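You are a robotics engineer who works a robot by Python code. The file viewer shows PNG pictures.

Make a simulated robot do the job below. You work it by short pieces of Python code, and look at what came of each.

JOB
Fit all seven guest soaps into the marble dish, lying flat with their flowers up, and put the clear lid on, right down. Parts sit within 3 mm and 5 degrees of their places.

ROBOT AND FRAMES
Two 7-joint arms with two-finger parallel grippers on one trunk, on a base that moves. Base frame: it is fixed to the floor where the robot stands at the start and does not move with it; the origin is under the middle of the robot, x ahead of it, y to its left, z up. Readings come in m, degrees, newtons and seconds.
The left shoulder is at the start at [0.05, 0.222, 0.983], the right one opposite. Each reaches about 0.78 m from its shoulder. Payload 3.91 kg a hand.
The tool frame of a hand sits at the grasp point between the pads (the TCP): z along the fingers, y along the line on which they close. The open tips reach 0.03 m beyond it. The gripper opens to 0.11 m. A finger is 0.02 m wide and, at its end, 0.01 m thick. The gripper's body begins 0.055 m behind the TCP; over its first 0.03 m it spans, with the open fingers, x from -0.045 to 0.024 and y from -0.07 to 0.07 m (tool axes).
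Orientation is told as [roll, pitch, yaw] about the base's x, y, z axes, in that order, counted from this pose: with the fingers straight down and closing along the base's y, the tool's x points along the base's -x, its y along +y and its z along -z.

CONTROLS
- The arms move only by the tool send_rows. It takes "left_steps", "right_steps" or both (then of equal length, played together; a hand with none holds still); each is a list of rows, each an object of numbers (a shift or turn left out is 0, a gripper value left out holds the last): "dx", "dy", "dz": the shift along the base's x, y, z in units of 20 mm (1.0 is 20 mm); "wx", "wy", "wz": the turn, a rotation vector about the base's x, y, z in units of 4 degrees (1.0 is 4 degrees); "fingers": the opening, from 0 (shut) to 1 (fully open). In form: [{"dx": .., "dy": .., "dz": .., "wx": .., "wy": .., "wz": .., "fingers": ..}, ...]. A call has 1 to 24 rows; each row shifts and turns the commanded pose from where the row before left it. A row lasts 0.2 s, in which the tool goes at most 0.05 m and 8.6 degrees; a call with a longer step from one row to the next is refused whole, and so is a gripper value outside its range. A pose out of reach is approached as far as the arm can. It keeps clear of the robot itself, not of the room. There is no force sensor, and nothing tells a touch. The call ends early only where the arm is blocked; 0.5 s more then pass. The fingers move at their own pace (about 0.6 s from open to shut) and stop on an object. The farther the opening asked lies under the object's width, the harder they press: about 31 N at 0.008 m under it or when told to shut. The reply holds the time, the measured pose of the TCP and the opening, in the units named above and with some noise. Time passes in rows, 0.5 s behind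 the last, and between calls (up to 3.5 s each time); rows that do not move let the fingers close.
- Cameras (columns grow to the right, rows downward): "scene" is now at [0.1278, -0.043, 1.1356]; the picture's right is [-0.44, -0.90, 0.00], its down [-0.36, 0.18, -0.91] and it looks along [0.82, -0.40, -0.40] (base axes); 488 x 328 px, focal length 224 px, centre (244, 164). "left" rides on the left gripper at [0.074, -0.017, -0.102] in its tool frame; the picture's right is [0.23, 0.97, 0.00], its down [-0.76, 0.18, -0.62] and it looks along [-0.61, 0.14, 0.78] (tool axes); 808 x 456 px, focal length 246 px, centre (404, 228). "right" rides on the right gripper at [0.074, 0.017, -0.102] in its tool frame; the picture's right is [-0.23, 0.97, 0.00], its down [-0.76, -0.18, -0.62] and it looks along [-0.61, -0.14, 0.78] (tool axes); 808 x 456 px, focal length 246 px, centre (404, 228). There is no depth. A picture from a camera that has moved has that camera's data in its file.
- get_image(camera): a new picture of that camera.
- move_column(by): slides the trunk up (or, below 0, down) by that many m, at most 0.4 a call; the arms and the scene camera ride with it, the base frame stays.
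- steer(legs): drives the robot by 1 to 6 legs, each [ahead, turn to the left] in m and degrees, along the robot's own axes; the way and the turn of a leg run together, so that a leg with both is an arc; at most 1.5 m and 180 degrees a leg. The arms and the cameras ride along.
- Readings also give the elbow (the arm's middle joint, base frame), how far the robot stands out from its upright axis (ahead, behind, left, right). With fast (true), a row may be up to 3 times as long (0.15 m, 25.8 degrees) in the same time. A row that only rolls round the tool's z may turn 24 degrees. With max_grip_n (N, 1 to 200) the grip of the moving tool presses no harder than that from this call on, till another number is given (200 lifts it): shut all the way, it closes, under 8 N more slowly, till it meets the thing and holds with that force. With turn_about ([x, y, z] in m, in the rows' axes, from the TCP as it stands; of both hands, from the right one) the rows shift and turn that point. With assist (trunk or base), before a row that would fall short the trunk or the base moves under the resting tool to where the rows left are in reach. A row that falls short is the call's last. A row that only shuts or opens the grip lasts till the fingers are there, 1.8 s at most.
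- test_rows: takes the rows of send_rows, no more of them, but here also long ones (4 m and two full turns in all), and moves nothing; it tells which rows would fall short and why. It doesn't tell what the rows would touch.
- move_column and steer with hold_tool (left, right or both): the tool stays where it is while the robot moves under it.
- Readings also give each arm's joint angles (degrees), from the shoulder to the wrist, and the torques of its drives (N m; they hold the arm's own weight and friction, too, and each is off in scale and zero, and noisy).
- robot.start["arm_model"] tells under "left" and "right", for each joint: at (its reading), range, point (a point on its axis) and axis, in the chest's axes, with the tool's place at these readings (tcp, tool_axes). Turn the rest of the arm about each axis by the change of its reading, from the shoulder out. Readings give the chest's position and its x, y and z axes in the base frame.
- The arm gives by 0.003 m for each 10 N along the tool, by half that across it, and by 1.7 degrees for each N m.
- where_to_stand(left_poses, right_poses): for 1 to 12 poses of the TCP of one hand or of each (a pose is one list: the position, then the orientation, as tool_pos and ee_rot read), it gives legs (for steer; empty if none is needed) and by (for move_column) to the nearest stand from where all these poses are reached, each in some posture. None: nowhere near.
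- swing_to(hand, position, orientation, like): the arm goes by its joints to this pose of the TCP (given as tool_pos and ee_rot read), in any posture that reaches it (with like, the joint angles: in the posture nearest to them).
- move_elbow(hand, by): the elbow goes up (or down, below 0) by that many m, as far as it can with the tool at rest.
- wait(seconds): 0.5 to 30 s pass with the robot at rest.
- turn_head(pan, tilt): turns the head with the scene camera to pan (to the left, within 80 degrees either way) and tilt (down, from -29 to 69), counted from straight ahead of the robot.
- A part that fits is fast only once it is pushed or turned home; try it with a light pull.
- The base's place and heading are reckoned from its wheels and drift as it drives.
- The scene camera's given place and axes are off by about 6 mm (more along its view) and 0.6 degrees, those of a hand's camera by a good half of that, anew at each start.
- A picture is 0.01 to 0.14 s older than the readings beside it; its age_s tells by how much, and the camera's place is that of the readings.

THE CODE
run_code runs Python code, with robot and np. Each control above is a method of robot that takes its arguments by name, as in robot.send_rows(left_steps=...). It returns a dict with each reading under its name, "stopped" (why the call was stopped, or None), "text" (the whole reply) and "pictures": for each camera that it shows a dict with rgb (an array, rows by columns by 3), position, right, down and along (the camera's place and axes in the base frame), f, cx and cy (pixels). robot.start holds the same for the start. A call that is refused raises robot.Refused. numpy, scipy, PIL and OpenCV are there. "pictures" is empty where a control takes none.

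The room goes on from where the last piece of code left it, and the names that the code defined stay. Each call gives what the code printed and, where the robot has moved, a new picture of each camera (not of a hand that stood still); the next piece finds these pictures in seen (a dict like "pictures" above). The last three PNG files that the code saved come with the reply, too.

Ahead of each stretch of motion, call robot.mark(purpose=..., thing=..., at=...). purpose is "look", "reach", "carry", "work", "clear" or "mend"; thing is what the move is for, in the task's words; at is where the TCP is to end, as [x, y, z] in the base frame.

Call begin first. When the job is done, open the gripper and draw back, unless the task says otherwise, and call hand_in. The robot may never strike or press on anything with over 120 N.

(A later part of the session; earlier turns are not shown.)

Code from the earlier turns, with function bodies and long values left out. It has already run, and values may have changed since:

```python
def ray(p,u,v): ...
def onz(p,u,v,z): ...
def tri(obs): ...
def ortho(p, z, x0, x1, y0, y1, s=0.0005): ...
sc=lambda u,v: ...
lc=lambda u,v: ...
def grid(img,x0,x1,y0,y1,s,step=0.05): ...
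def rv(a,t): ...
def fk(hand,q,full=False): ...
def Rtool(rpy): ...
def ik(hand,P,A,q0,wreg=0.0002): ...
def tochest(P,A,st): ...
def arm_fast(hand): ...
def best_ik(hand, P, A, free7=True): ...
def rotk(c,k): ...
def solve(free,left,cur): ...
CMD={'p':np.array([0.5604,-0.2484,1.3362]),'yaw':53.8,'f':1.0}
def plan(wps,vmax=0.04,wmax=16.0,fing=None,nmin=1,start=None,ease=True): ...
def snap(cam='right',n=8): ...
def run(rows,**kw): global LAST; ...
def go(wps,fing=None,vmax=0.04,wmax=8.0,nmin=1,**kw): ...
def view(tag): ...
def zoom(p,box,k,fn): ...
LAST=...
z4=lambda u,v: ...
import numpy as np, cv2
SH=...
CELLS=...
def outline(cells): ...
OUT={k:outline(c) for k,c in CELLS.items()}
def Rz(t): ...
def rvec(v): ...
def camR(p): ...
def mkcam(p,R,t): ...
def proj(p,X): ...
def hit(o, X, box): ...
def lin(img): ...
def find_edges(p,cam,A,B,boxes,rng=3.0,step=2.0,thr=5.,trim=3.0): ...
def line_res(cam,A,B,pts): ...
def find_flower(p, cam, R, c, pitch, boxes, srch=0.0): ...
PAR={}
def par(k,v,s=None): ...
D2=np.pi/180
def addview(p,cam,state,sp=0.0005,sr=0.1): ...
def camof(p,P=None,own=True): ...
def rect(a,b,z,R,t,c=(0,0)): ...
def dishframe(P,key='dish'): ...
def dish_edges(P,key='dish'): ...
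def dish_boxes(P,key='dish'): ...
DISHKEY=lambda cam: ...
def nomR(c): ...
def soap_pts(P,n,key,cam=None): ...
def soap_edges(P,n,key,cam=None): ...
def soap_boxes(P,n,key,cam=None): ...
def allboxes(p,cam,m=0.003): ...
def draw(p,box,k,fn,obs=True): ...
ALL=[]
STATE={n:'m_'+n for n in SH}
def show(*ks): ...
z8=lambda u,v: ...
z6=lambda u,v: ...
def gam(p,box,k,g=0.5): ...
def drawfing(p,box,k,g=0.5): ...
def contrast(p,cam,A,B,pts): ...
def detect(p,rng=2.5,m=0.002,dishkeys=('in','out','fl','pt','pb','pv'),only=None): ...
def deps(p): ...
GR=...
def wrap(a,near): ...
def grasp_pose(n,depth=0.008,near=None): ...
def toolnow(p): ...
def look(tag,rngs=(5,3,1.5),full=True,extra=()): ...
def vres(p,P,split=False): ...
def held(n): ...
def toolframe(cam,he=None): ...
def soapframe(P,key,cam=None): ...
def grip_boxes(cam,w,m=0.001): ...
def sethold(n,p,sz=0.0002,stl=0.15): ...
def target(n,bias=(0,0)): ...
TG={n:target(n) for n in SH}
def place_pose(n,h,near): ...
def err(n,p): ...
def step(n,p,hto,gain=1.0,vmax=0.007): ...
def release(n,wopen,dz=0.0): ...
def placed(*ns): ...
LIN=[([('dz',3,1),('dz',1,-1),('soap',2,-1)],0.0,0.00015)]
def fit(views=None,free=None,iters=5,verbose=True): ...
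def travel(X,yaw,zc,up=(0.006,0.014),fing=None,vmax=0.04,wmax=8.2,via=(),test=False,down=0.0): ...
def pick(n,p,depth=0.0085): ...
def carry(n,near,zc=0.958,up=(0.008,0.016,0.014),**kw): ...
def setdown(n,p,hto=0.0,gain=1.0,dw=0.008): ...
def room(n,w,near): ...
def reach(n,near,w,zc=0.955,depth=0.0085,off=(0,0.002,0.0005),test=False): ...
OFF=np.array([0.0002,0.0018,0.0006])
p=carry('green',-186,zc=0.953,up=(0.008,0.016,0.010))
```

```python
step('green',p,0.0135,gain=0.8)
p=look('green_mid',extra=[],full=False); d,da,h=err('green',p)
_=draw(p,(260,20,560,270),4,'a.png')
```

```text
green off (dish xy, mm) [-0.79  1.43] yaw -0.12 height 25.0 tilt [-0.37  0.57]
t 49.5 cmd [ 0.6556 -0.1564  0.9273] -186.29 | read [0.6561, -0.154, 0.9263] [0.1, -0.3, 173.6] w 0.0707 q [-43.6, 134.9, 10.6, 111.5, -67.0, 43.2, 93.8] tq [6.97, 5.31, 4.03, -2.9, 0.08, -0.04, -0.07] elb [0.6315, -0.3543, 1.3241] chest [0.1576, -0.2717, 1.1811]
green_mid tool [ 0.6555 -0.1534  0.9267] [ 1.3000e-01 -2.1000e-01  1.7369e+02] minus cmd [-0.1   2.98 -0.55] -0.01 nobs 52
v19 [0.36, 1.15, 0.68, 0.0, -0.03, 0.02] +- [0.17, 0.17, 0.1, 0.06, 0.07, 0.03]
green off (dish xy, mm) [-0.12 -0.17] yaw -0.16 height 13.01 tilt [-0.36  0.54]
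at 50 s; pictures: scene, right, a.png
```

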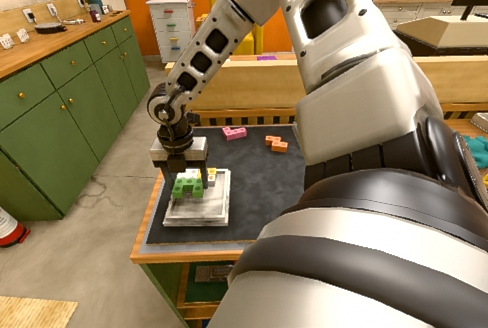

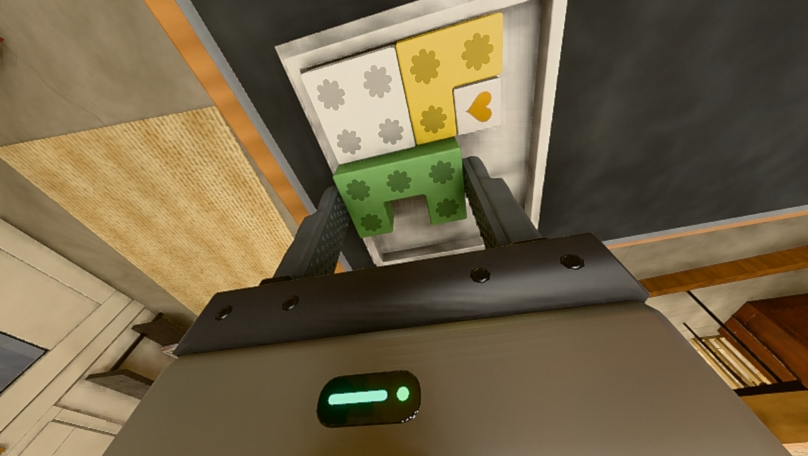

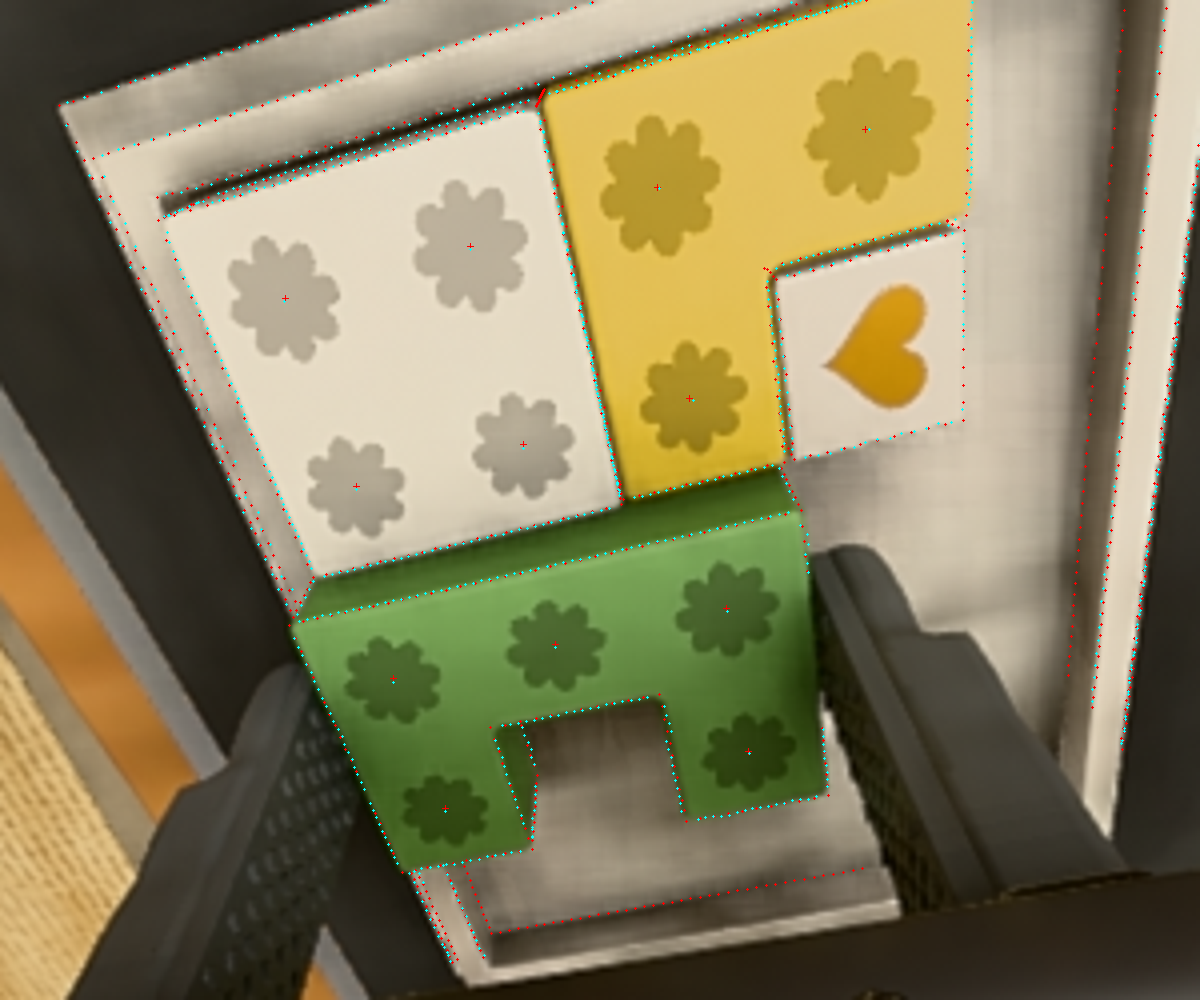

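```python
TG['green']=target('green',(-0.0001,0.0003))
def setdown(n,p,hto=0.0002,gain=1.0,dw=0.008,tol=0.0009):
    step(n,p,hto,gain=gain)
    p=look(n+'_down',extra=[],full=False); d,da,h=err(n,p)
    if h<hto+0.0011 and np.linalg.norm(d)<tol: return letgo(n,dw)
    print('NOT released'); return p
def letgo(n,dw=0.008):
    robot.mark(purpose="clear",thing=n+" guest soap",at=(CMD['p']+[0,0,0.04]).round(4).tolist())
    release(n,LAST['right_gripper_width']+dw)
    p=look(n+'_rel',rngs=(4,2,1.5),extra=['d_'+n]); placed(); return p
p=setdown('green',p)
_=draw(p,(260,20,560,270),4,'a.png')
```

```text
green off (dish xy, mm) [-0.32 -0.47] yaw -0.16 height 13.01 tilt [-0.36  0.54]
t 50.3 cmd [ 0.6559 -0.156   0.9145] -186.14 | read [0.6547, -0.1535, 0.9145] [0.1, 0.2, 174.1] w 0.0707 q [-45.9, 135.9, 10.6, 111.1, -68.5, 41.0, 94.8] tq [6.77, 6.47, 3.66, -2.56, 0.08, -0.07, 0.01] elb [0.6318, -0.3487, 1.3182] chest [0.1576, -0.2718, 1.1811]
green_down tool [ 0.6553 -0.1525  0.9146] [  0.29   0.32 174.21] minus cmd [-0.66  3.47  0.1 ] 0.35 nobs 50
v20 [0.27, 0.01, -0.05, -0.05, -0.03, -0.01] +- [0.16, 0.15, 0.09, 0.06, 0.07, 0.03]
green off (dish xy, mm) [-0.22  0.31] yaw 0.36 height 0.84 tilt [-0.52  0.01]
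t 50.9 cmd [ 0.6559 -0.156   0.9145] -186.14 | read [0.6546, -0.1535, 0.9143] [0.1, 0.2, 174.1] w 0.0786 q [-46.0, 135.9, 10.6, 111.1, -68.5, 41.0, 94.9] tq [7.05, 5.86, 3.83, -2.53, 0.11, 0.04, -0.04] elb [0.6318, -0.3487, 1.3182] chest [0.1575, -0.2718, 1.1811]
cost 2031.8
green_rel tool [ 0.6552 -0.1525  0.9144] [1.6000e-01 3.0000e-01 1.7417e+02] minus cmd [-0.73  3.43 -0.08] 0.31 nobs 42
v21 [0.21, -0.32, -0.2, 0.08, -0.0, -0.05] +- [0.22, 0.22, 0.16, 0.07, 0.07, 0.04]
yellow placed off [-0.01 -0.56] yaw -0.19
white placed off [-0.63 -1.5 ] yaw 0.0
green placed off [-0.43  0.51] yaw 0.23
at 51 s; pictures: scene, right, a.png
```

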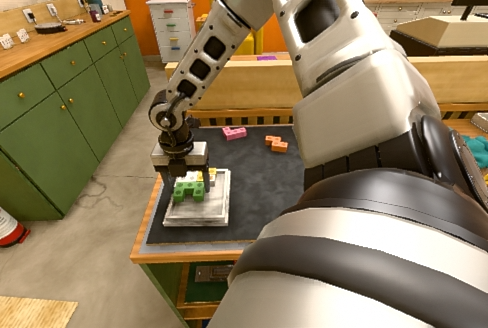

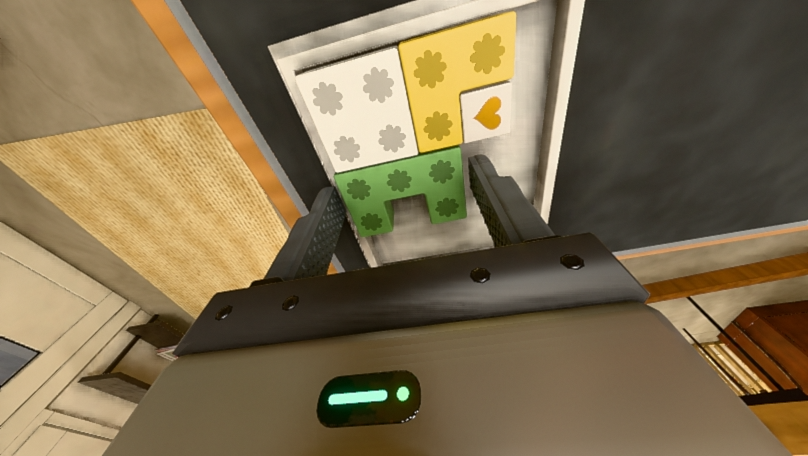

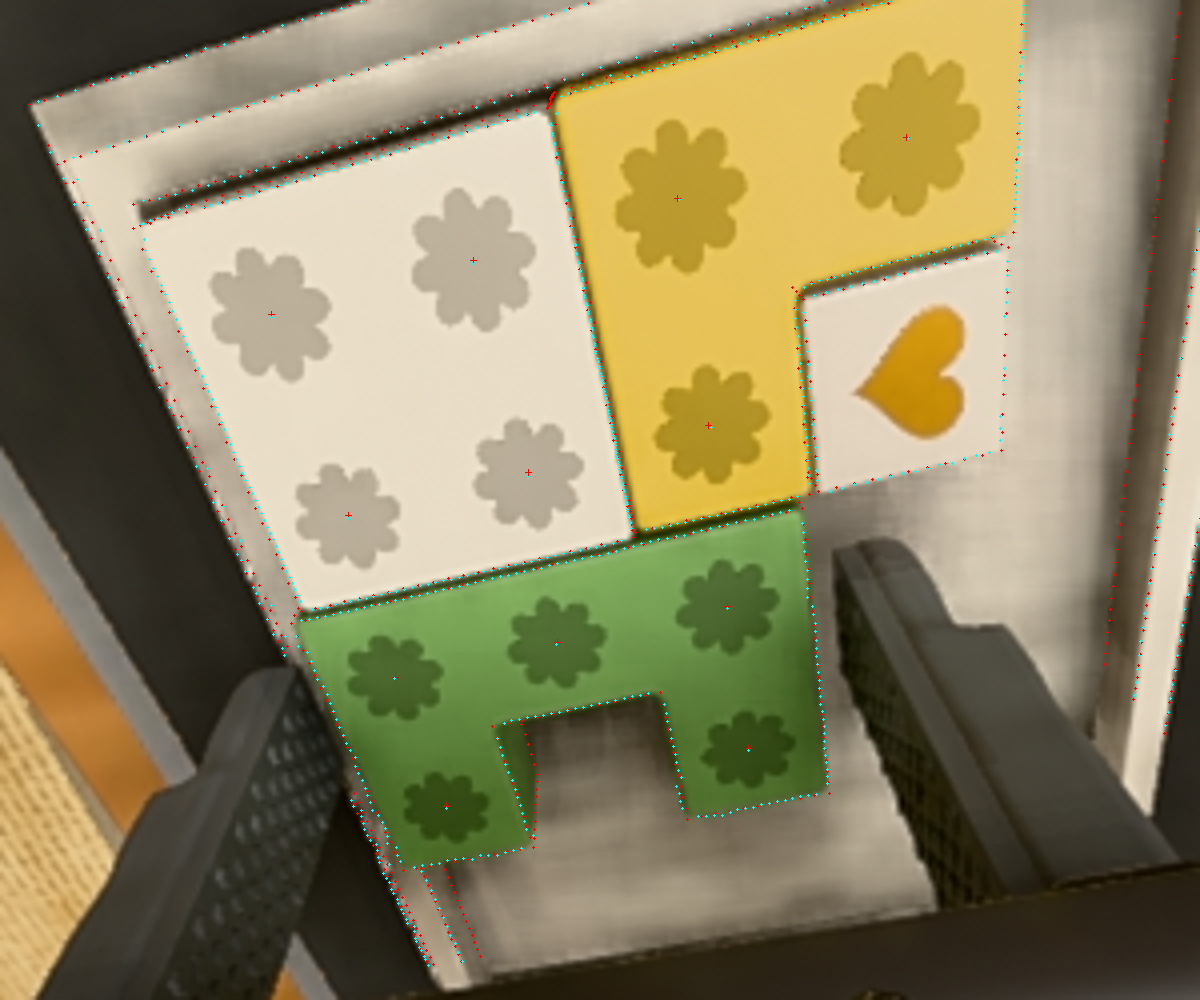

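```python
show('dz','post','dsize','dish','soap','zmat','he_right','bias_right')
def resid(p):
    cam=camof(p); DE=dish_edges(PAR,DISHKEY(cam)); s=''
    for o in p['obs']:
        if o[0]=='de':
            r=line_res(cam,*DE[o[2]],o[3])+PAR['bias_right'][0]*o[4]; s+=' %s%d:%.2f(%.2f,%d)'%(o[2][0],o[2][1],np.median(r),r.std(),len(r))
    s+='\n    '
    for o in p['obs']:
        if o[0]=='sf':
            E,fl=soap_edges(PAR,o[1],p['state'][o[1]],cam); s+=' %s%s'%(o[1][0],(o[3]-proj(cam,fl[o[2]])[0]).round(2))
    print(p['tag'],s)
for i in (1,6,9,12,15,18,20,21): resid(ALL[i])
LINB=LIN; LIN=[]; fit(iters=4); show('dz','post','dsize','soap','zmat'); placed()
for q in ALL:
    if q.get('tag','').endswith('down'):
        n=[m for m in SH if q['state'][m][0]=='h'][0]; err(n,q)
```

```text
dz [883.23, 872.05, 871.21, 893.26] +- [0.42, 0.42, 0.43, 0.42]
post [36.06, -24.08, 11.2] +- [0.06, 0.06, 0.02]
dsize [72.44, 60.45, 5.59, 6.3] +- [0.06, 0.05, 0.03, 0.04]
dish [649.81, -176.84, -6.11] +- [0.16, 0.16, 0.05]
soap [24.02, 0.73, 20.83] +- [0.01, 0.01, 0.05]
zmat [859.21] +- [0.42]
he_right [1.58, 1.87, -0.23, -0.18, -0.15, 0.0] +- [0.12, 0.21, 0.37, 0.03, 0.04, 0.04]
bias_right [295.77] +- [27.28]
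dish0  in0:0.09(0.11,43) in1:0.03(0.18,59) in2:-0.15(0.04,50) in3:-0.07(0.05,33) out0:-0.27(0.15,39) out1:-0.08(0.35,52) out2:1.30(0.27,50) out3:0.16(0.04,35) fl0:0.08(0.08,39) fl1:-0.16(0.10,45) fl2:-0.08(0.11,57) pt0:0.12(0.14,6) pt1:0.29(0.10,7) pt3:0.19(0.08,6) pb0:0.70(0.24,5) pb1:0.36(0.17,5)
     p[-0.01  0.14] p[-0.1   0.27] p[-0.04  0.19] p[-0.09  0.28] p[-0.07  0.17] b[-0.22  0.01] b[-0.3   0.15] b[0.11 0.17] b[-0.15  0.09]
y_hover  in0:0.04(0.14,60) in1:-0.12(0.07,54) in2:0.08(0.11,17) in3:-0.15(0.37,27) out0:-0.24(0.22,60) out1:0.18(0.03,60) out2:0.07(0.09,17) out3:0.19(0.35,29) fl0:0.12(0.19,60) fl3:0.00(0.09,32) pt2:0.03(0.23,8)
     y[-0.44  0.24] y[0.01 0.05] y[-0.58  0.37] g[0.4  0.16] g[0.32 0.18] g[0.43 0.02] p[ 0.91 -0.  ] p[0.76 0.02]
y_rel  in0:0.12(0.12,60) in1:-0.09(0.08,57) in3:-0.06(0.56,58) out0:-0.32(0.22,60) out1:0.25(0.05,56) out3:-0.02(0.36,30) fl0:0.12(0.20,60) fl3:-0.16(0.12,26) pt0:-0.14(0.09,10) pt1:-0.32(0.50,8) pt2:0.02(0.11,9) pt3:-0.13(0.19,8) pv3:0.28(0.80,3)
     y[-0.01  0.2 ] y[-0.03 -0.05] y[-0.35  0.25] g[0.6  0.18] g[0.59 0.13] p[1.29 0.01] p[1.01 0.1 ]
white_hover  in0:0.08(0.09,60) in1:-0.03(0.10,33) in3:0.30(0.28,15) out0:-0.25(0.28,57) out1:0.32(0.05,38) out3:0.29(0.57,11) fl0:-0.16(0.10,60) fl3:-0.15(0.10,16) pt0:-0.15(0.08,8) pt1:-0.16(0.38,4) pt2:0.12(0.09,7) pt3:-0.17(0.03,5)
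     y[-0.11  0.16] g[0.33 0.17] p[0.75 0.08] w[0.66 0.93] w[-0.21  0.46] w[-0.1   0.83] w[-0.06  0.58]
white_rel  in0:0.10(0.14,60) in1:-0.10(0.11,33) in3:0.47(0.53,34) out0:-0.27(0.25,60) out1:0.31(0.09,37) out3:0.11(0.54,9) fl0:-0.25(0.12,60) fl1:0.55(0.02,3) fl3:0.01(0.10,13) pt0:-0.37(0.12,9)
     y[-0.    0.87] y[0.02 0.99] p[0.92 0.19] w[-0.01  0.78] w[-0.18  0.68] w[-0.29  0.76] w[-0.36  0.71]
green_hover  in0:0.04(0.25,10) in1:-0.17(0.13,31) in2:-0.14(0.10,44) in3:-0.19(0.41,51) out0:-0.46(0.35,27) out1:0.09(0.08,34) out2:0.79(0.24,44) out3:-0.05(0.28,39) fl0:0.14(0.05,34) fl2:-0.37(0.14,44) fl3:-0.33(0.09,28) pt0:-0.08(0.13,13) pt1:0.03(0.30,12) pt2:-0.10(0.05,5) pt3:0.05(0.08,14)
     y[0.53 0.24] y[0.42 0.53] y[0.57 0.46] g[-0.17  0.81] g[-0.02  0.66] g[0.3  0.73] g[-0.11  0.73] g[0.49 0.37] w[-0.13  0.81] w[-0.05  0.78] w[0.01 0.95] w[0.   0.81]
green_down  in0:-0.14(0.20,12) in2:-0.07(0.12,42) in3:-0.06(0.51,51) out0:0.95(0.84,20) out2:-0.09(0.16,43) out3:0.18(0.33,38) fl0:-0.08(0.17,41) fl3:-0.12(0.13,28) pt0:0.02(0.17,15) pt1:0.08(0.23,14) pt2:-0.19(0.19,6) pt3:0.16(0.12,16)
     y[0.71 0.12] y[0.56 0.49] y[0.65 0.53] g[-0.19  0.79] g[-0.01  0.66] g[0.26 0.7 ] g[-0.1   0.73] g[0.34 0.46] w[-0.18  0.76] w[-0.02  0.71] w[-0.04  0.7 ] w[-0.08  0.73]
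green_rel  in0:-0.09(0.16,12) in2:-0.06(0.10,38) in3:-0.20(0.49,51) out0:1.04(0.87,28) out2:-0.06(0.11,38) out3:0.13(0.34,38) fl0:-0.05(0.19,43) fl3:-0.18(0.13,28) pt0:0.05(0.16,15) pt1:0.18(0.25,14) pt2:-0.18(0.19,10) pt3:0.09(0.10,16)
     y[0.65 0.19] y[0.63 0.48] y[0.68 0.54] g[-0.15  0.46] g[-0.15  0.49] g[0.03 0.48] g[-0.13  0.48] g[-0.02  0.41] w[-0.16  0.73] w[-0.05  0.77] w[-0.08  0.75] w[-0.08  0.76]
cost 2025.7
dz [883.27, 871.98, 871.24, 893.48] +- [0.42, 0.42, 0.43, 0.42]
post [36.1, -24.0, 11.18] +- [0.06, 0.06, 0.02]
dsize [72.42, 60.42, 5.59, 6.3] +- [0.06, 0.05, 0.03, 0.04]
soap [24.02, 0.73, 20.83] +- [0.01, 0.01, 0.05]
zmat [859.22] +- [0.42]
yellow placed off [-0.04 -0.6 ] yaw -0.2
white placed off [-0.65 -1.51] yaw -0.0
green placed off [-0.47  0.51] yaw 0.22
yellow off (dish xy, mm) [ 0.31 -0.43] yaw -0.17 height 0.33 tilt [-0.17 -0.11]
white off (dish xy, mm) [-0.73 -1.33] yaw -0.1 height 0.64 tilt [0.39 0.14]
green off (dish xy, mm) [-0.34  0.21] yaw 0.31 height 0.76 tilt [-0.42  0.01]
at 51 s; pictures: none, as the robot has not moved
```

```python
zoom(ALL[16],(255,20,465,215),7,'b.png')
par('flz',[0.0003],0.001); LIN=LINB
def soap_pts(P,n,key,cam=None):
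    R,t=soapframe(P,key,cam); pi,ins,h=P['soap']; V,N=OUT[n]; V=V*pi-N*ins
    bot=np.c_[V,np.zeros(len(V))]@R.T+t; top=bot+R[:,2]*h
    fl=np.c_[CELLS[n]*pi,np.full(len(CELLS[n]),h+P['flz'][0])]@R.T+t
    return bot,top,fl,R,t
_deps=deps
def deps(p): return _deps(p)|{'flz'}
PAR['flz'][0]=0.0007
fit(iters=7); show('flz','dz','post','dsize','soap','zmat','bias_right'); placed()
for i in (1,6,9,12,15,16,18,21): resid(ALL[i])
```

```text
cost 1738.3
flz [0.67] +- [0.02]
dz [883.22, 872.09, 871.19, 893.26] +- [0.42, 0.42, 0.43, 0.42]
post [36.07, -24.08, 11.2] +- [0.06, 0.06, 0.02]
dsize [72.46, 60.47, 5.59, 6.3] +- [0.06, 0.05, 0.03, 0.04]
soap [24.02, 0.72, 20.75] +- [0.01, 0.01, 0.05]
zmat [859.21] +- [0.42]
bias_right [308.35] +- [26.89]
yellow placed off [-0.01 -0.57] yaw -0.16
white placed off [-0.65 -1.53] yaw 0.01
green placed off [-0.42  0.53] yaw 0.25
dish0  in0:0.08(0.11,43) in1:0.04(0.18,59) in2:-0.14(0.04,50) in3:-0.06(0.05,33) out0:-0.27(0.15,39) out1:-0.08(0.35,52) out2:1.30(0.27,50) out3:0.16(0.04,35) fl0:0.07(0.08,39) fl1:-0.15(0.10,45) fl2:-0.07(0.11,57) pt0:0.12(0.14,6) pt1:0.28(0.10,7) pt3:0.20(0.08,6) pb0:0.71(0.24,5) pb1:0.37(0.17,5)
     p[ 0.11 -0.09] p[0.01 0.01] p[ 0.09 -0.05] p[0.01 0.02] p[ 0.03 -0.1 ] b[-0.02 -0.17] b[-0.08 -0.05] b[ 0.29 -0.02] b[ 0.05 -0.11]
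y_hover  in0:0.04(0.14,60) in1:-0.12(0.07,54) in2:0.08(0.11,17) in3:-0.12(0.37,27) out0:-0.23(0.22,60) out1:0.17(0.03,60) out2:0.08(0.09,17) out3:0.22(0.34,29) fl0:0.13(0.19,60) fl3:0.03(0.09,32) pt2:0.04(0.23,8)
     y[-0.52 -0.1 ] y[-0.03 -0.22] y[-0.52  0.03] g[-0.07 -0.11] g[-0.08 -0.12] g[-0.01 -0.26] p[ 0.06 -0.24] p[ 0.02 -0.23]
y_rel  in0:0.07(0.12,60) in1:-0.05(0.08,57) in3:-0.05(0.55,58) out0:-0.37(0.23,60) out1:0.29(0.05,56) out3:0.01(0.36,30) fl0:0.08(0.20,60) fl3:-0.12(0.11,26) pt0:-0.20(0.09,10) pt1:-0.31(0.50,8) pt2:0.07(0.11,9) pt3:-0.14(0.19,8) pv3:0.30(0.80,3)
     y[-0.06 -0.26] y[-0.04 -0.5 ] y[-0.28 -0.22] g[-0.04 -0.16] g[-0.  -0.2] p[ 0.13 -0.28] p[ 0.01 -0.2 ]
white_hover  in0:0.06(0.09,60) in1:-0.00(0.10,33) in3:0.31(0.28,15) out0:-0.26(0.28,57) out1:0.33(0.05,38) out3:0.30(0.57,11) fl0:-0.18(0.10,60) fl3:-0.15(0.10,16) pt0:-0.18(0.08,8) pt1:-0.15(0.38,4) pt2:0.14(0.09,7) pt3:-0.17(0.03,5)
     y[-0.16 -0.25] g[-0.05 -0.15] p[ 0.01 -0.22] w[0.6  0.49] w[-0.32 -0.01] w[-0.06  0.33] w[-0.09  0.06]
white_rel  in0:0.14(0.14,60) in1:-0.13(0.11,33) in3:0.48(0.54,34) out0:-0.23(0.25,60) out1:0.28(0.07,37) out3:0.10(0.53,9) fl0:-0.22(0.12,60) fl1:0.50(0.02,3) fl3:-0.00(0.09,13) pt0:-0.34(0.12,9)
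     y[-0.06  0.31] y[0.03 0.42] p[-0.01 -0.23] w[-0.01  0.22] w[-0.2  0.1] w[-0.19  0.19] w[-0.29  0.12]
green_pre 
     g[0.1  0.13] g[0.04 0.08] g[-0.06  0.16] g[0.03 0.03] g[-0.05  0.15] p[-0.03  0.01] p[-0.07 -0.05] p[-0.14 -0.07]
green_hover  in0:0.04(0.25,10) in1:-0.16(0.13,31) in2:-0.15(0.11,44) in3:-0.18(0.41,51) out0:-0.48(0.35,27) out1:0.10(0.08,34) out2:0.79(0.24,44) out3:-0.03(0.28,39) fl0:0.12(0.05,34) fl2:-0.37(0.14,44) fl3:-0.32(0.08,28) pt0:-0.08(0.13,13) pt1:0.02(0.30,12) pt2:-0.11(0.06,5) pt3:0.07(0.08,14)
     y[0.28 0.15] y[0.32 0.37] y[0.45 0.19] g[-0.07  0.21] g[-0.02  0.12] g[0.2  0.25] g[-0.08  0.13] g[ 0.36 -0.12] w[-0.01  0.54] w[-0.05  0.55] w[0.07 0.6 ] w[-0.03  0.49]
green_rel  in0:-0.07(0.15,12) in2:-0.06(0.10,38) in3:-0.19(0.49,51) out0:1.06(0.87,28) out2:-0.07(0.10,38) out3:0.14(0.34,38) fl0:-0.03(0.19,43) fl3:-0.18(0.13,28) pt0:0.06(0.16,15) pt1:0.18(0.25,14) pt2:-0.19(0.19,10) pt3:0.10(0.10,16)
     y[0.31 0.08] y[0.49 0.28] y[0.52 0.21] g[-0.02  0.  ] g[-0.11  0.04] g[-0.04  0.06] g[-0.05  0.01] g[-0.1  -0.04] w[-0.   0.4] w[-0.05  0.48] w[-0.    0.32] w[-0.12  0.36]
at 51 s; pictures: b.png
```

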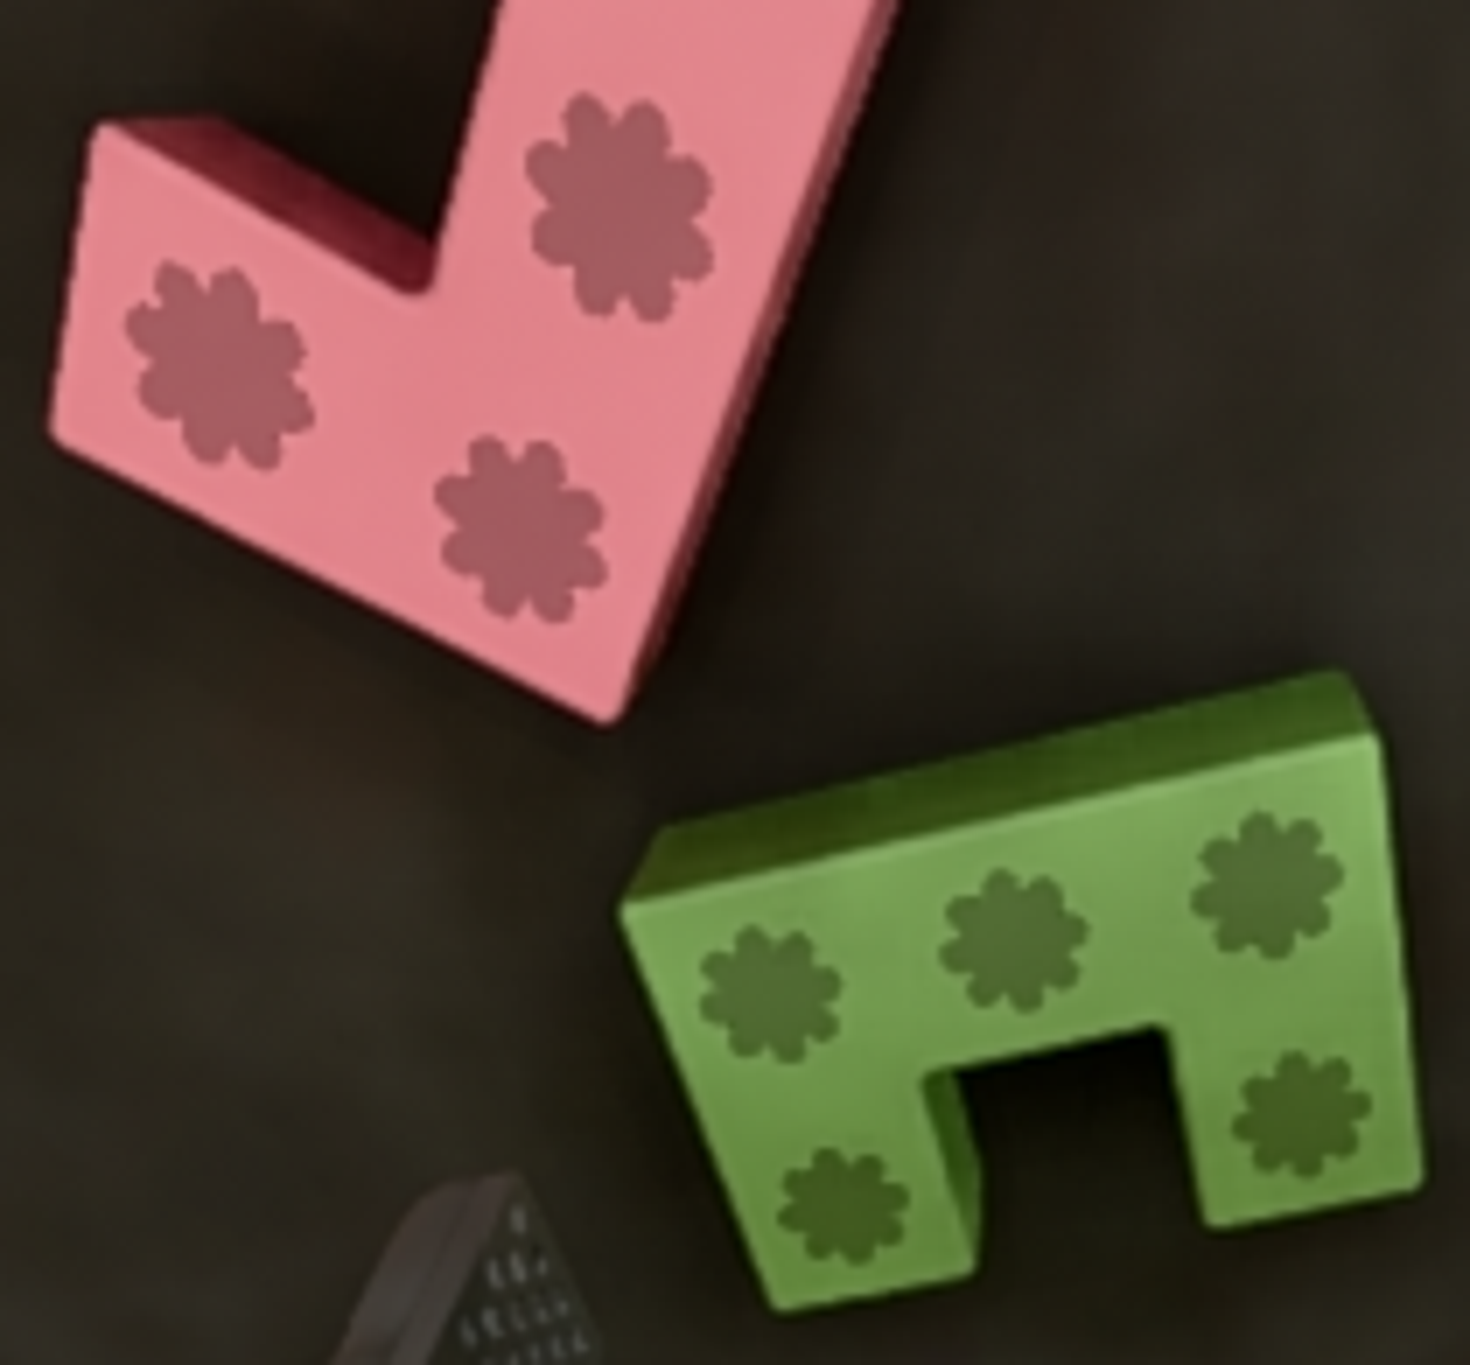

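```python
def vres(p,P,split=False):
    cam=camof(p,P); cam['he']=P['he_'+p['cam']]; out=[]; DE=None; SE={}; b=P['bias_'+p['cam']][0]
    for o in p['obs']:
        ty,n,k,pts=o[:4]
        if ty=='tip':
            R,t=toolframe(cam); out.append((proj(cam,t+R@np.array([k[0]*P['pad'][0],k[1]*(p['w']/2+P['pad'][1]),-0.03]))[0]-pts)/0.5)
        elif ty in('de','md'):
            if DE is None: DE=dish_edges(P,DISHKEY(cam))
            if ty=='md': out.append((proj(cam,DE[k][0])[0]-pts)/0.5); continue
            s={'in':0.3,'out':0.6,'fl':0.4,'pt':0.3}.get(k[0],0.8)
            out.append((line_res(cam,*DE[k],pts)+b*o[4])/(s*np.sqrt(max(1,len(pts)/4))))
        else:
            if n not in SE: SE[n]=soap_edges(P,n,p['state'][n],cam)
            E,fl=SE[n]
            if ty=='se':
                s=(0.4 if k[0]=='t' else 0.7)*(3 if p['state'][n][0]=='d' else 1)
                out.append((line_res(cam,*E[k],pts)+b*o[4])/(s*np.sqrt(max(1,len(pts)/3))))
            else: out.append((proj(cam,fl[k])[0]-pts)/((0.3 if p['state'][n][0]=='h' else 0.18) if ty=='sf' else 0.5))
    if split: return out
    return np.concatenate(out) if out else np.zeros(0)
def rekey(views=(),s=0.0004):
    for n in STATE['placed']:
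        old=STATE[n]; k='d_%s_%d'%(n,len(PAR)); par(k,PAR[old],[s,s,0.5*D2]); STATE[n]=k
        for q in views:
            if q['state'][n]==old: q['state'][n]=k
for a,b in ((12,14),(14,18),(18,22)):
    for n in ('yellow','white'):
        old=ALL[a]['state'][n] if ALL[a]['state'][n][0]=='d' else None
        if old is None: continue
        k='d_%s_v%d'%(n,a); par(k,PAR[old],[0.001,0.001,1*D2]); STATE[n]=k
        for q in ALL[a:b]:
            if q['state'][n][0]=='d': q['state'][n]=k
fit(iters=7); show('flz','dz','post','dsize','soap','zmat','bias_right'); placed()
show(*[k for k in PAR if k[:2]=='d_'])
for i in (15,18,21): resid(ALL[i])
for q in ALL:
    if q.get('tag','').endswith('down'):
        n=[m for m in SH if q['state'][m][0]=='h'][0]; err(n,q)
_=reach('purple',-287,0.086,test=True); room('purple',0.086,-287)
```

```text
cost 1013.9
flz [0.63] +- [0.03]
dz [882.89, 872.27, 870.79, 893.07] +- [0.42, 0.43, 0.43, 0.42]
post [36.11, -24.1, 11.22] +- [0.06, 0.05, 0.02]
dsize [72.62, 60.68, 5.58, 6.29] +- [0.07, 0.06, 0.03, 0.03]
soap [24.01, 0.77, 20.79] +- [0.01, 0.02, 0.06]
zmat [859.19] +- [0.43]
bias_right [401.3] +- [34.66]
yellow placed off [ 0.03 -0.68] yaw 0.01
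white placed off [-0.65 -1.42] yaw -0.01
green placed off [-0.25  0.61] yaw 0.2
d_yellow [60.12, -23.97, 269.98] +- [0.12, 0.13, 0.25]
d_white [59.34, 46.83, -0.17] +- [0.11, 0.13, 0.2]
d_green [11.66, 48.64, 0.2] +- [0.12, 0.08, 0.13]
d_yellow_v12 [60.07, -23.87, 269.62] +- [0.15, 0.21, 0.64]
d_yellow_v14 [60.03, -24.29, 270.04] +- [0.17, 0.15, 0.34]
d_yellow_v18 [60.03, -24.68, 270.01] +- [0.08, 0.06, 0.08]
d_white_v18 [59.35, 46.58, -0.01] +- [0.08, 0.06, 0.08]
white_rel  in0:0.24(0.14,60) in1:-0.12(0.11,33) in3:0.35(0.55,34) out0:-0.13(0.25,60) out1:0.24(0.06,37) out3:-0.05(0.52,9) fl0:-0.14(0.13,60) fl1:0.52(0.02,3) fl3:-0.14(0.09,13) pt0:-0.14(0.12,9)
     y[-0.05  0.04] y[0.04 0.04] p[ 0.   -0.14] w[0.07 0.06] w[-0.03 -0.11] w[-0.02  0.12] w[-0.05 -0.01]
green_hover  in0:0.08(0.21,10) in1:-0.09(0.11,31) in2:-0.08(0.10,44) in3:-0.06(0.37,51) out0:-0.53(0.37,27) out1:0.13(0.08,34) out2:0.79(0.28,44) out3:0.13(0.30,39) fl0:0.04(0.07,34) fl2:-0.23(0.16,44) fl3:-0.16(0.10,28) pt0:-0.12(0.13,13) pt1:-0.01(0.28,12) pt2:-0.02(0.05,5) pt3:0.08(0.07,14)
     y[0.02 0.02] y[-0.    0.04] y[ 0.01 -0.02] g[-0.1   0.26] g[-0.05  0.17] g[0.16 0.28] g[-0.11  0.16] g[ 0.31 -0.12] w[-0.02  0.03] w[-0.03  0.04] w[0.06 0.18] w[-0.01  0.08]
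green_rel  in0:-0.07(0.16,12) in2:0.05(0.10,38) in3:-0.16(0.48,51) out0:1.00(0.84,28) out2:0.03(0.14,38) out3:0.21(0.34,38) fl0:-0.04(0.19,43) fl3:-0.05(0.13,28) pt0:-0.02(0.16,15) pt1:0.21(0.24,14) pt2:-0.06(0.19,10) pt3:0.05(0.09,16)
     y[-0.02  0.  ] y[0.11 0.02] y[0.03 0.04] g[ 0.04 -0.01] g[-0.07  0.04] g[-0.    0.06] g[ 0.03 -0.04] g[-0.05 -0.06] w[-0. -0.] w[-0.02  0.04] w[ 0.03 -0.02] w[-0.07  0.01]
yellow off (dish xy, mm) [ 0.43 -0.07] yaw -0.13 height 0.09 tilt [-0.25 -0.05]
white off (dish xy, mm) [-0.53 -0.91] yaw -0.08 height 0.43 tilt [0.44 0.19]
green off (dish xy, mm) [-0.18  0.23] yaw 0.36 height 0.77 tilt [-0.47  0.02]
[ 0.58002136 -0.52787426  0.90147466] -287.52093878183774
16 every row is in reach
purple {'purple': 2.8}
at 51 s; pictures: scene
```

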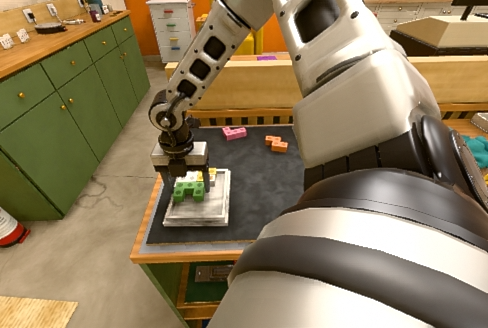

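```python
GR['purple']=((-2,0.06),90)
p=reach('purple',-287,0.084,depth=0.0083)
_=draw(p,(200,0,600,260),4,'a.png')
```

```text
[ 0.58045515 -0.52650023  0.90167466] -287.52093878183774
t 54.6 cmd [ 0.5805 -0.5285  0.9332] -287.52 | read [0.5805, -0.5248, 0.9325] [0.1, 0.0, 72.5] w 0.0837 q [21.0, 143.0, -95.9, 131.7, -62.0, 19.8, 126.9] tq [-0.97, 10.29, 1.28, -1.66, 0.1, -0.04, -0.02] elb [0.4769, -0.5436, 1.3933] chest [0.1578, -0.2714, 1.1813]
cost 1034.7
purple_pre tool [ 0.5814 -0.525   0.9326] [1.00e-02 7.00e-02 7.26e+01] minus cmd [ 0.97  3.45 -0.54] 0.12 nobs 30
v22 [-0.08, 0.04, -0.47, 0.0, 0.02, 0.02] +- [0.33, 0.36, 0.22, 0.08, 0.08, 0.07]
m_purple [625.86, -542.34, -17.51] +- [0.27, 0.29, 0.1]
at 55 s; pictures: scene, right, a.png
```

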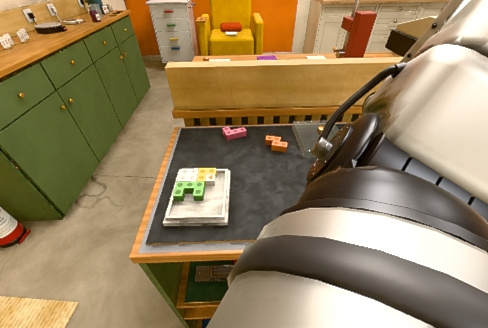

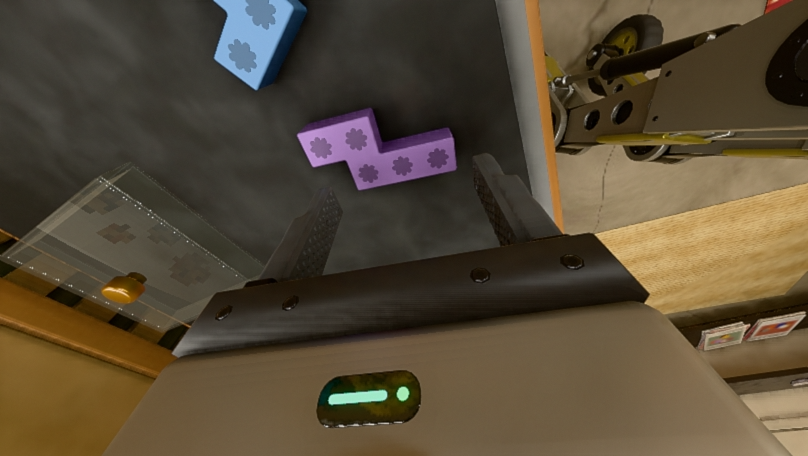

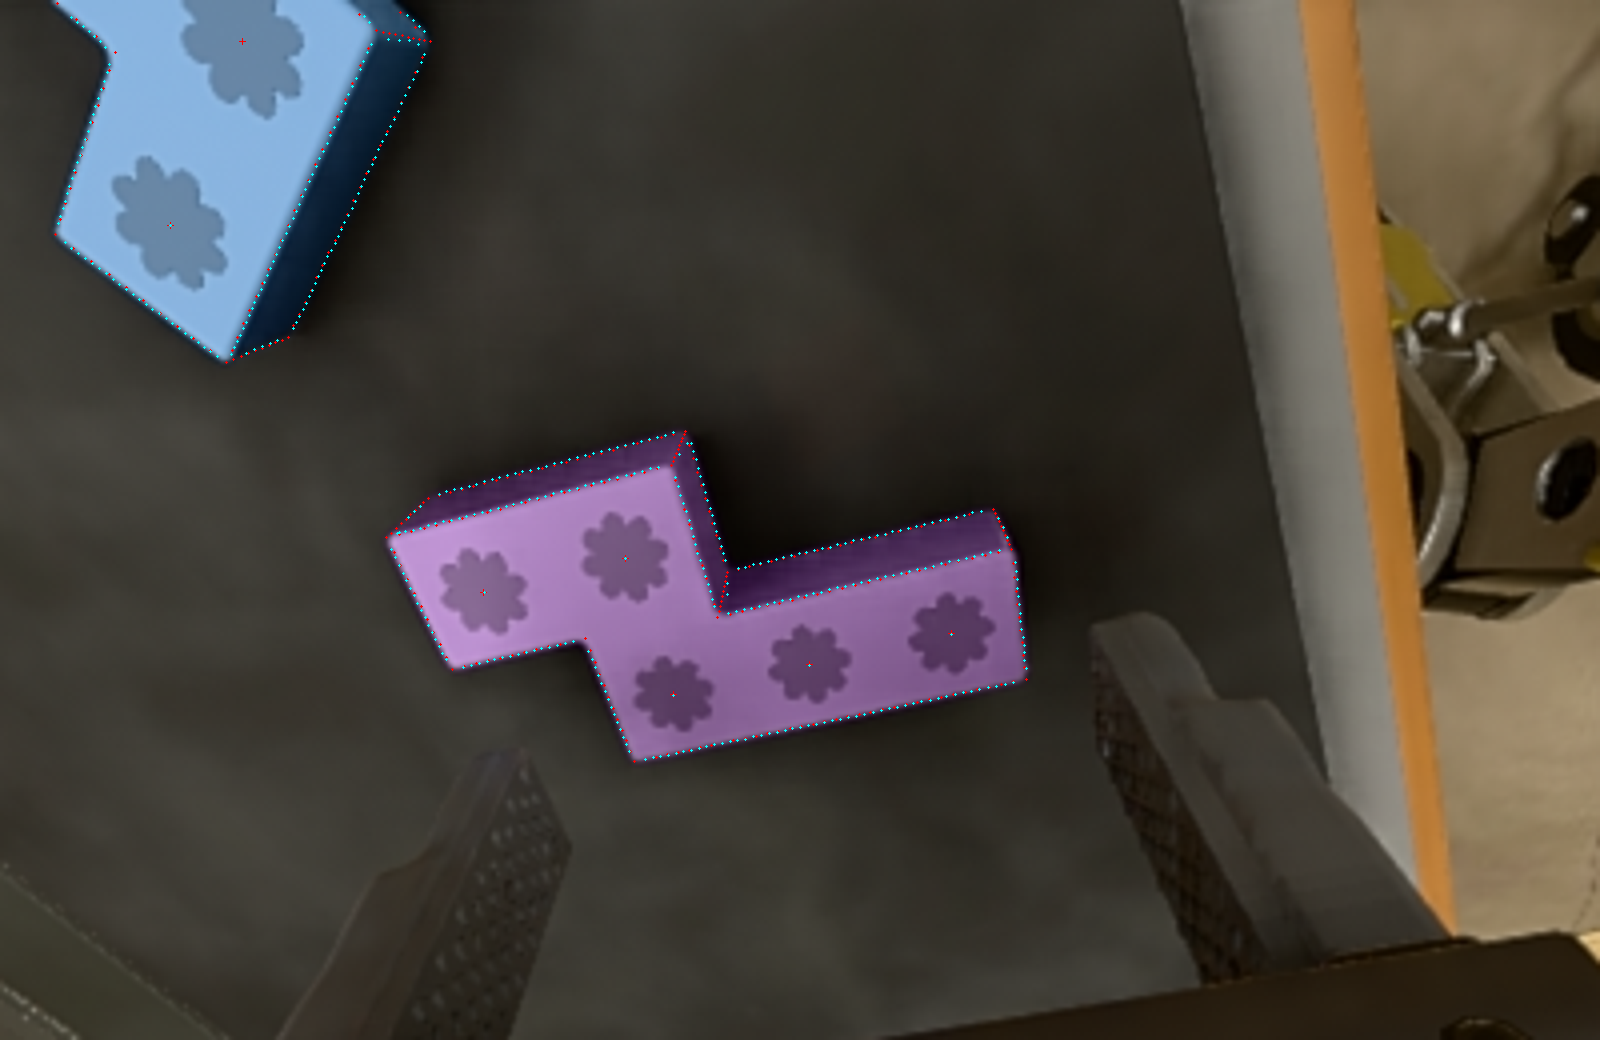

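```python
p=pick('purple',p,depth=0.0083)
_=draw(p,(260,80,560,270),4,'a.png')
X,yaw=place_pose('purple',0.0255,-96); print(X,yaw)
_=travel(X-OFF,yaw,0.953,up=(0.008,0.016,0.010),vmax=0.035,test=True)
```

```text
shift [ -0.93  -1.47 -30.93] -0.11
t 56.4 cmd [ 0.5795 -0.53    0.9022] -287.63 | read [0.5802, -0.5286, 0.9029] [-0.1, 0.1, 72.7] w 0.0704 q [15.0, 136.0, -96.9, 130.0, -65.1, 11.4, 130.9] tq [-0.25, 11.45, 0.51, -1.56, 0.17, 0.18, -0.1] elb [0.5107, -0.5375, 1.3701] chest [0.1579, -0.2715, 1.1813]
cost 1065.2
purple_grip tool [ 0.5795 -0.5274  0.9025] [-1.000e-02  1.100e-01  7.276e+01] minus cmd [-0.06  2.54  0.23] 0.39 nobs 27
v23 [0.55, -0.07, 0.02, -0.01, -0.02, 0.04] +- [0.3, 0.33, 0.23, 0.08, 0.09, 0.09]
m_purple [625.69, -542.3, -17.53] +- [0.24, 0.25, 0.1]
m_purple2 [625.08, -542.14, -17.32] +- [0.28, 0.27, 0.14]
held purple grip centre xy [1.03 0.11] depth 7.51 yaw -0.09 tilt [ 0.01 -0.11] +- [1.  1.  0.2] [1.   0.15 0.15]
[ 0.68012805 -0.22892681  0.94104583] -96.036869803392
28 every row is in reach
at 56 s; pictures: scene, right, a.png
```

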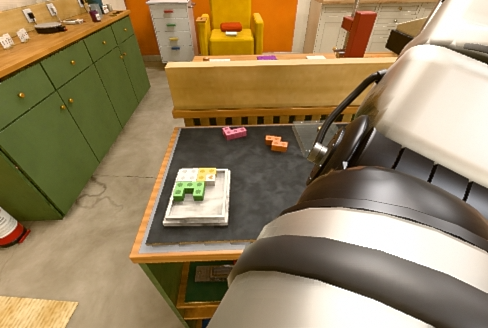

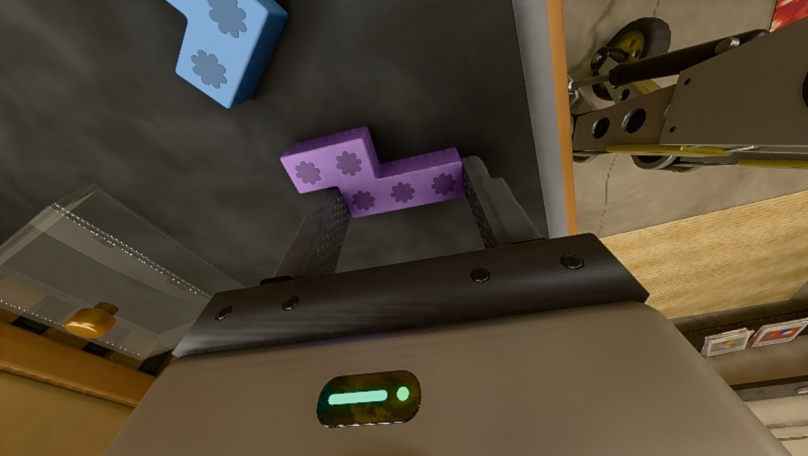

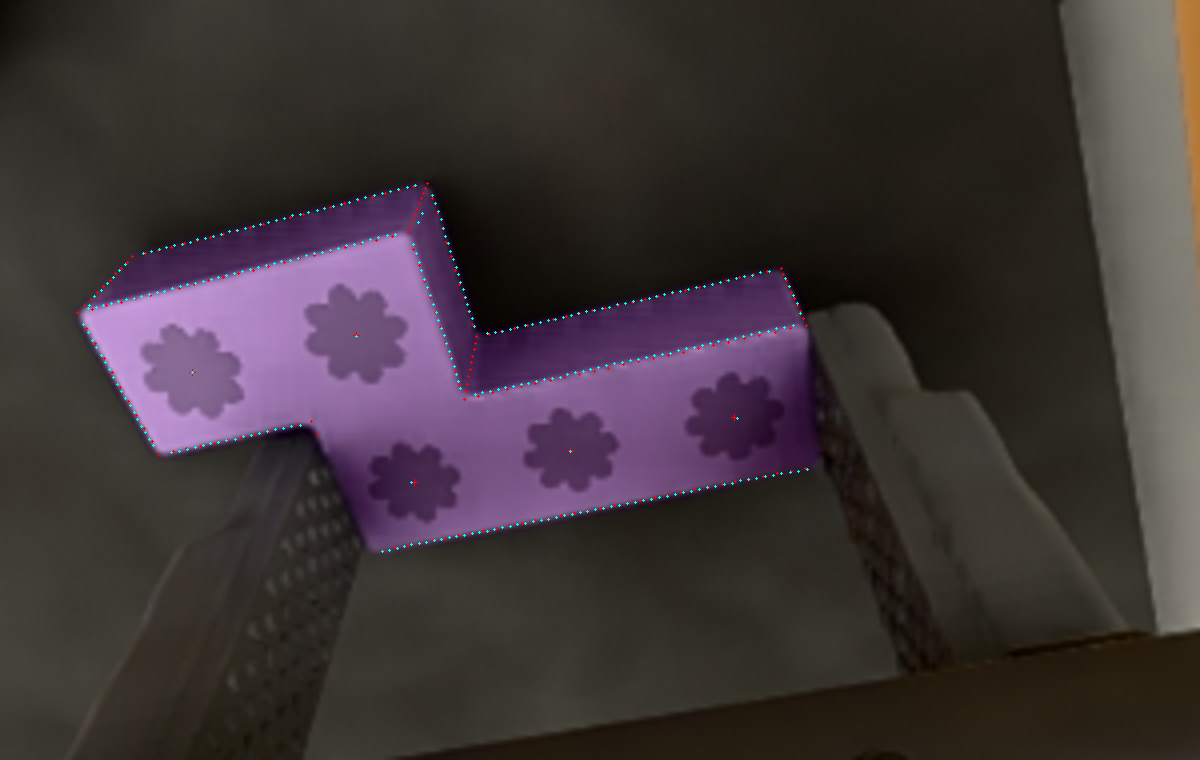

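```python
def run(rows,**kw):
    global LAST
    k=len(rows)%24 if len(rows)>24 else 0
    chunks=([rows[:k]] if k else [])+[rows[i:i+24] for i in range(k,len(rows),24)]
    for ch in chunks:
        r=robot.send_rows(right_steps=ch,**kw); LAST=r
        for w in ch:
            CMD['p']=CMD['p']+0.02*np.array([w.get('dx',0),w.get('dy',0),w.get('dz',0)]); CMD['yaw']+=4*w.get('wz',0)
            if 'fingers' in w: CMD['f']=w['fingers']
        if r['stopped']: print('STOPPED',r['stopped']); print(r['text']); raise RuntimeError('stopped')
    print('t',r['time_s'],'cmd',CMD['p'].round(4),round(CMD['yaw'],2),'| read',r['right_tool_pos'],r['right_ee_rot'],'w',r['right_gripper_width'],'q',r['right_joint angles'],'tq',r['right_joint torques'],'elb',r['right_elbow'])
    return r
def carry(n,near,zc=0.953,up=(0.008,0.016,0.010),**kw):
    X,yaw=place_pose(n,0.025,near); print(X,yaw)
    robot.mark(purpose="carry",thing=n+" guest soap",at=(X-[0,0,0.025]).round(4).tolist())
    travel(X-OFF,yaw-0.2,zc,up=up,vmax=0.035,**kw); rekey()
    p=look(n+'_hover',extra=[STATE[n]]); held(n); placed(); err(n,p); return p
TG['purple']=target('purple',(-0.0004,-0.0009)); OFF=np.array([0.0002,0.0024,0.0004])
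p=carry('purple',-96)
_=draw(p,(200,0,600,290),4,'a.png')
```

```text
[ 0.6796343  -0.22977899  0.94054583] -96.036869803392
t 62.8 cmd [ 0.6794 -0.2322  0.9401] -96.24 | read [0.6785, -0.2317, 0.9413] [-0.1, 0.2, -96.1] w 0.0703 q [14.4, 83.6, -20.5, 116.3, -98.1, 87.3, -1.4] tq [4.87, 11.48, 6.0, 0.52, 0.1, 0.05, -0.14] elb [0.6219, -0.5136, 1.15]
cost 1137.3
purple_hover tool [ 0.679  -0.2302  0.9417] [ -0.13   0.15 -96.14] minus cmd [-0.41  1.97  1.56] 0.1 nobs 66
v24 [-0.45, 0.05, 0.77, -0.05, 0.06, 0.11] +- [0.17, 0.22, 0.14, 0.06, 0.04, 0.03]
held purple grip centre xy [1.09 0.07] depth 7.49 yaw -0.11 tilt [ 0.03 -0.1 ] +- [0.1  0.1  0.15] [0.09 0.13 0.14]
yellow placed off [ 0.2  -0.69] yaw 0.01
white placed off [-0.49 -1.38] yaw 0.02
green placed off [-0.13  0.66] yaw 0.18
purple off (dish xy, mm) [-0.72 -0.42] yaw -0.12 height 26.23 tilt [0.05 0.1 ]
at 63 s; pictures: scene, right, a.png
```

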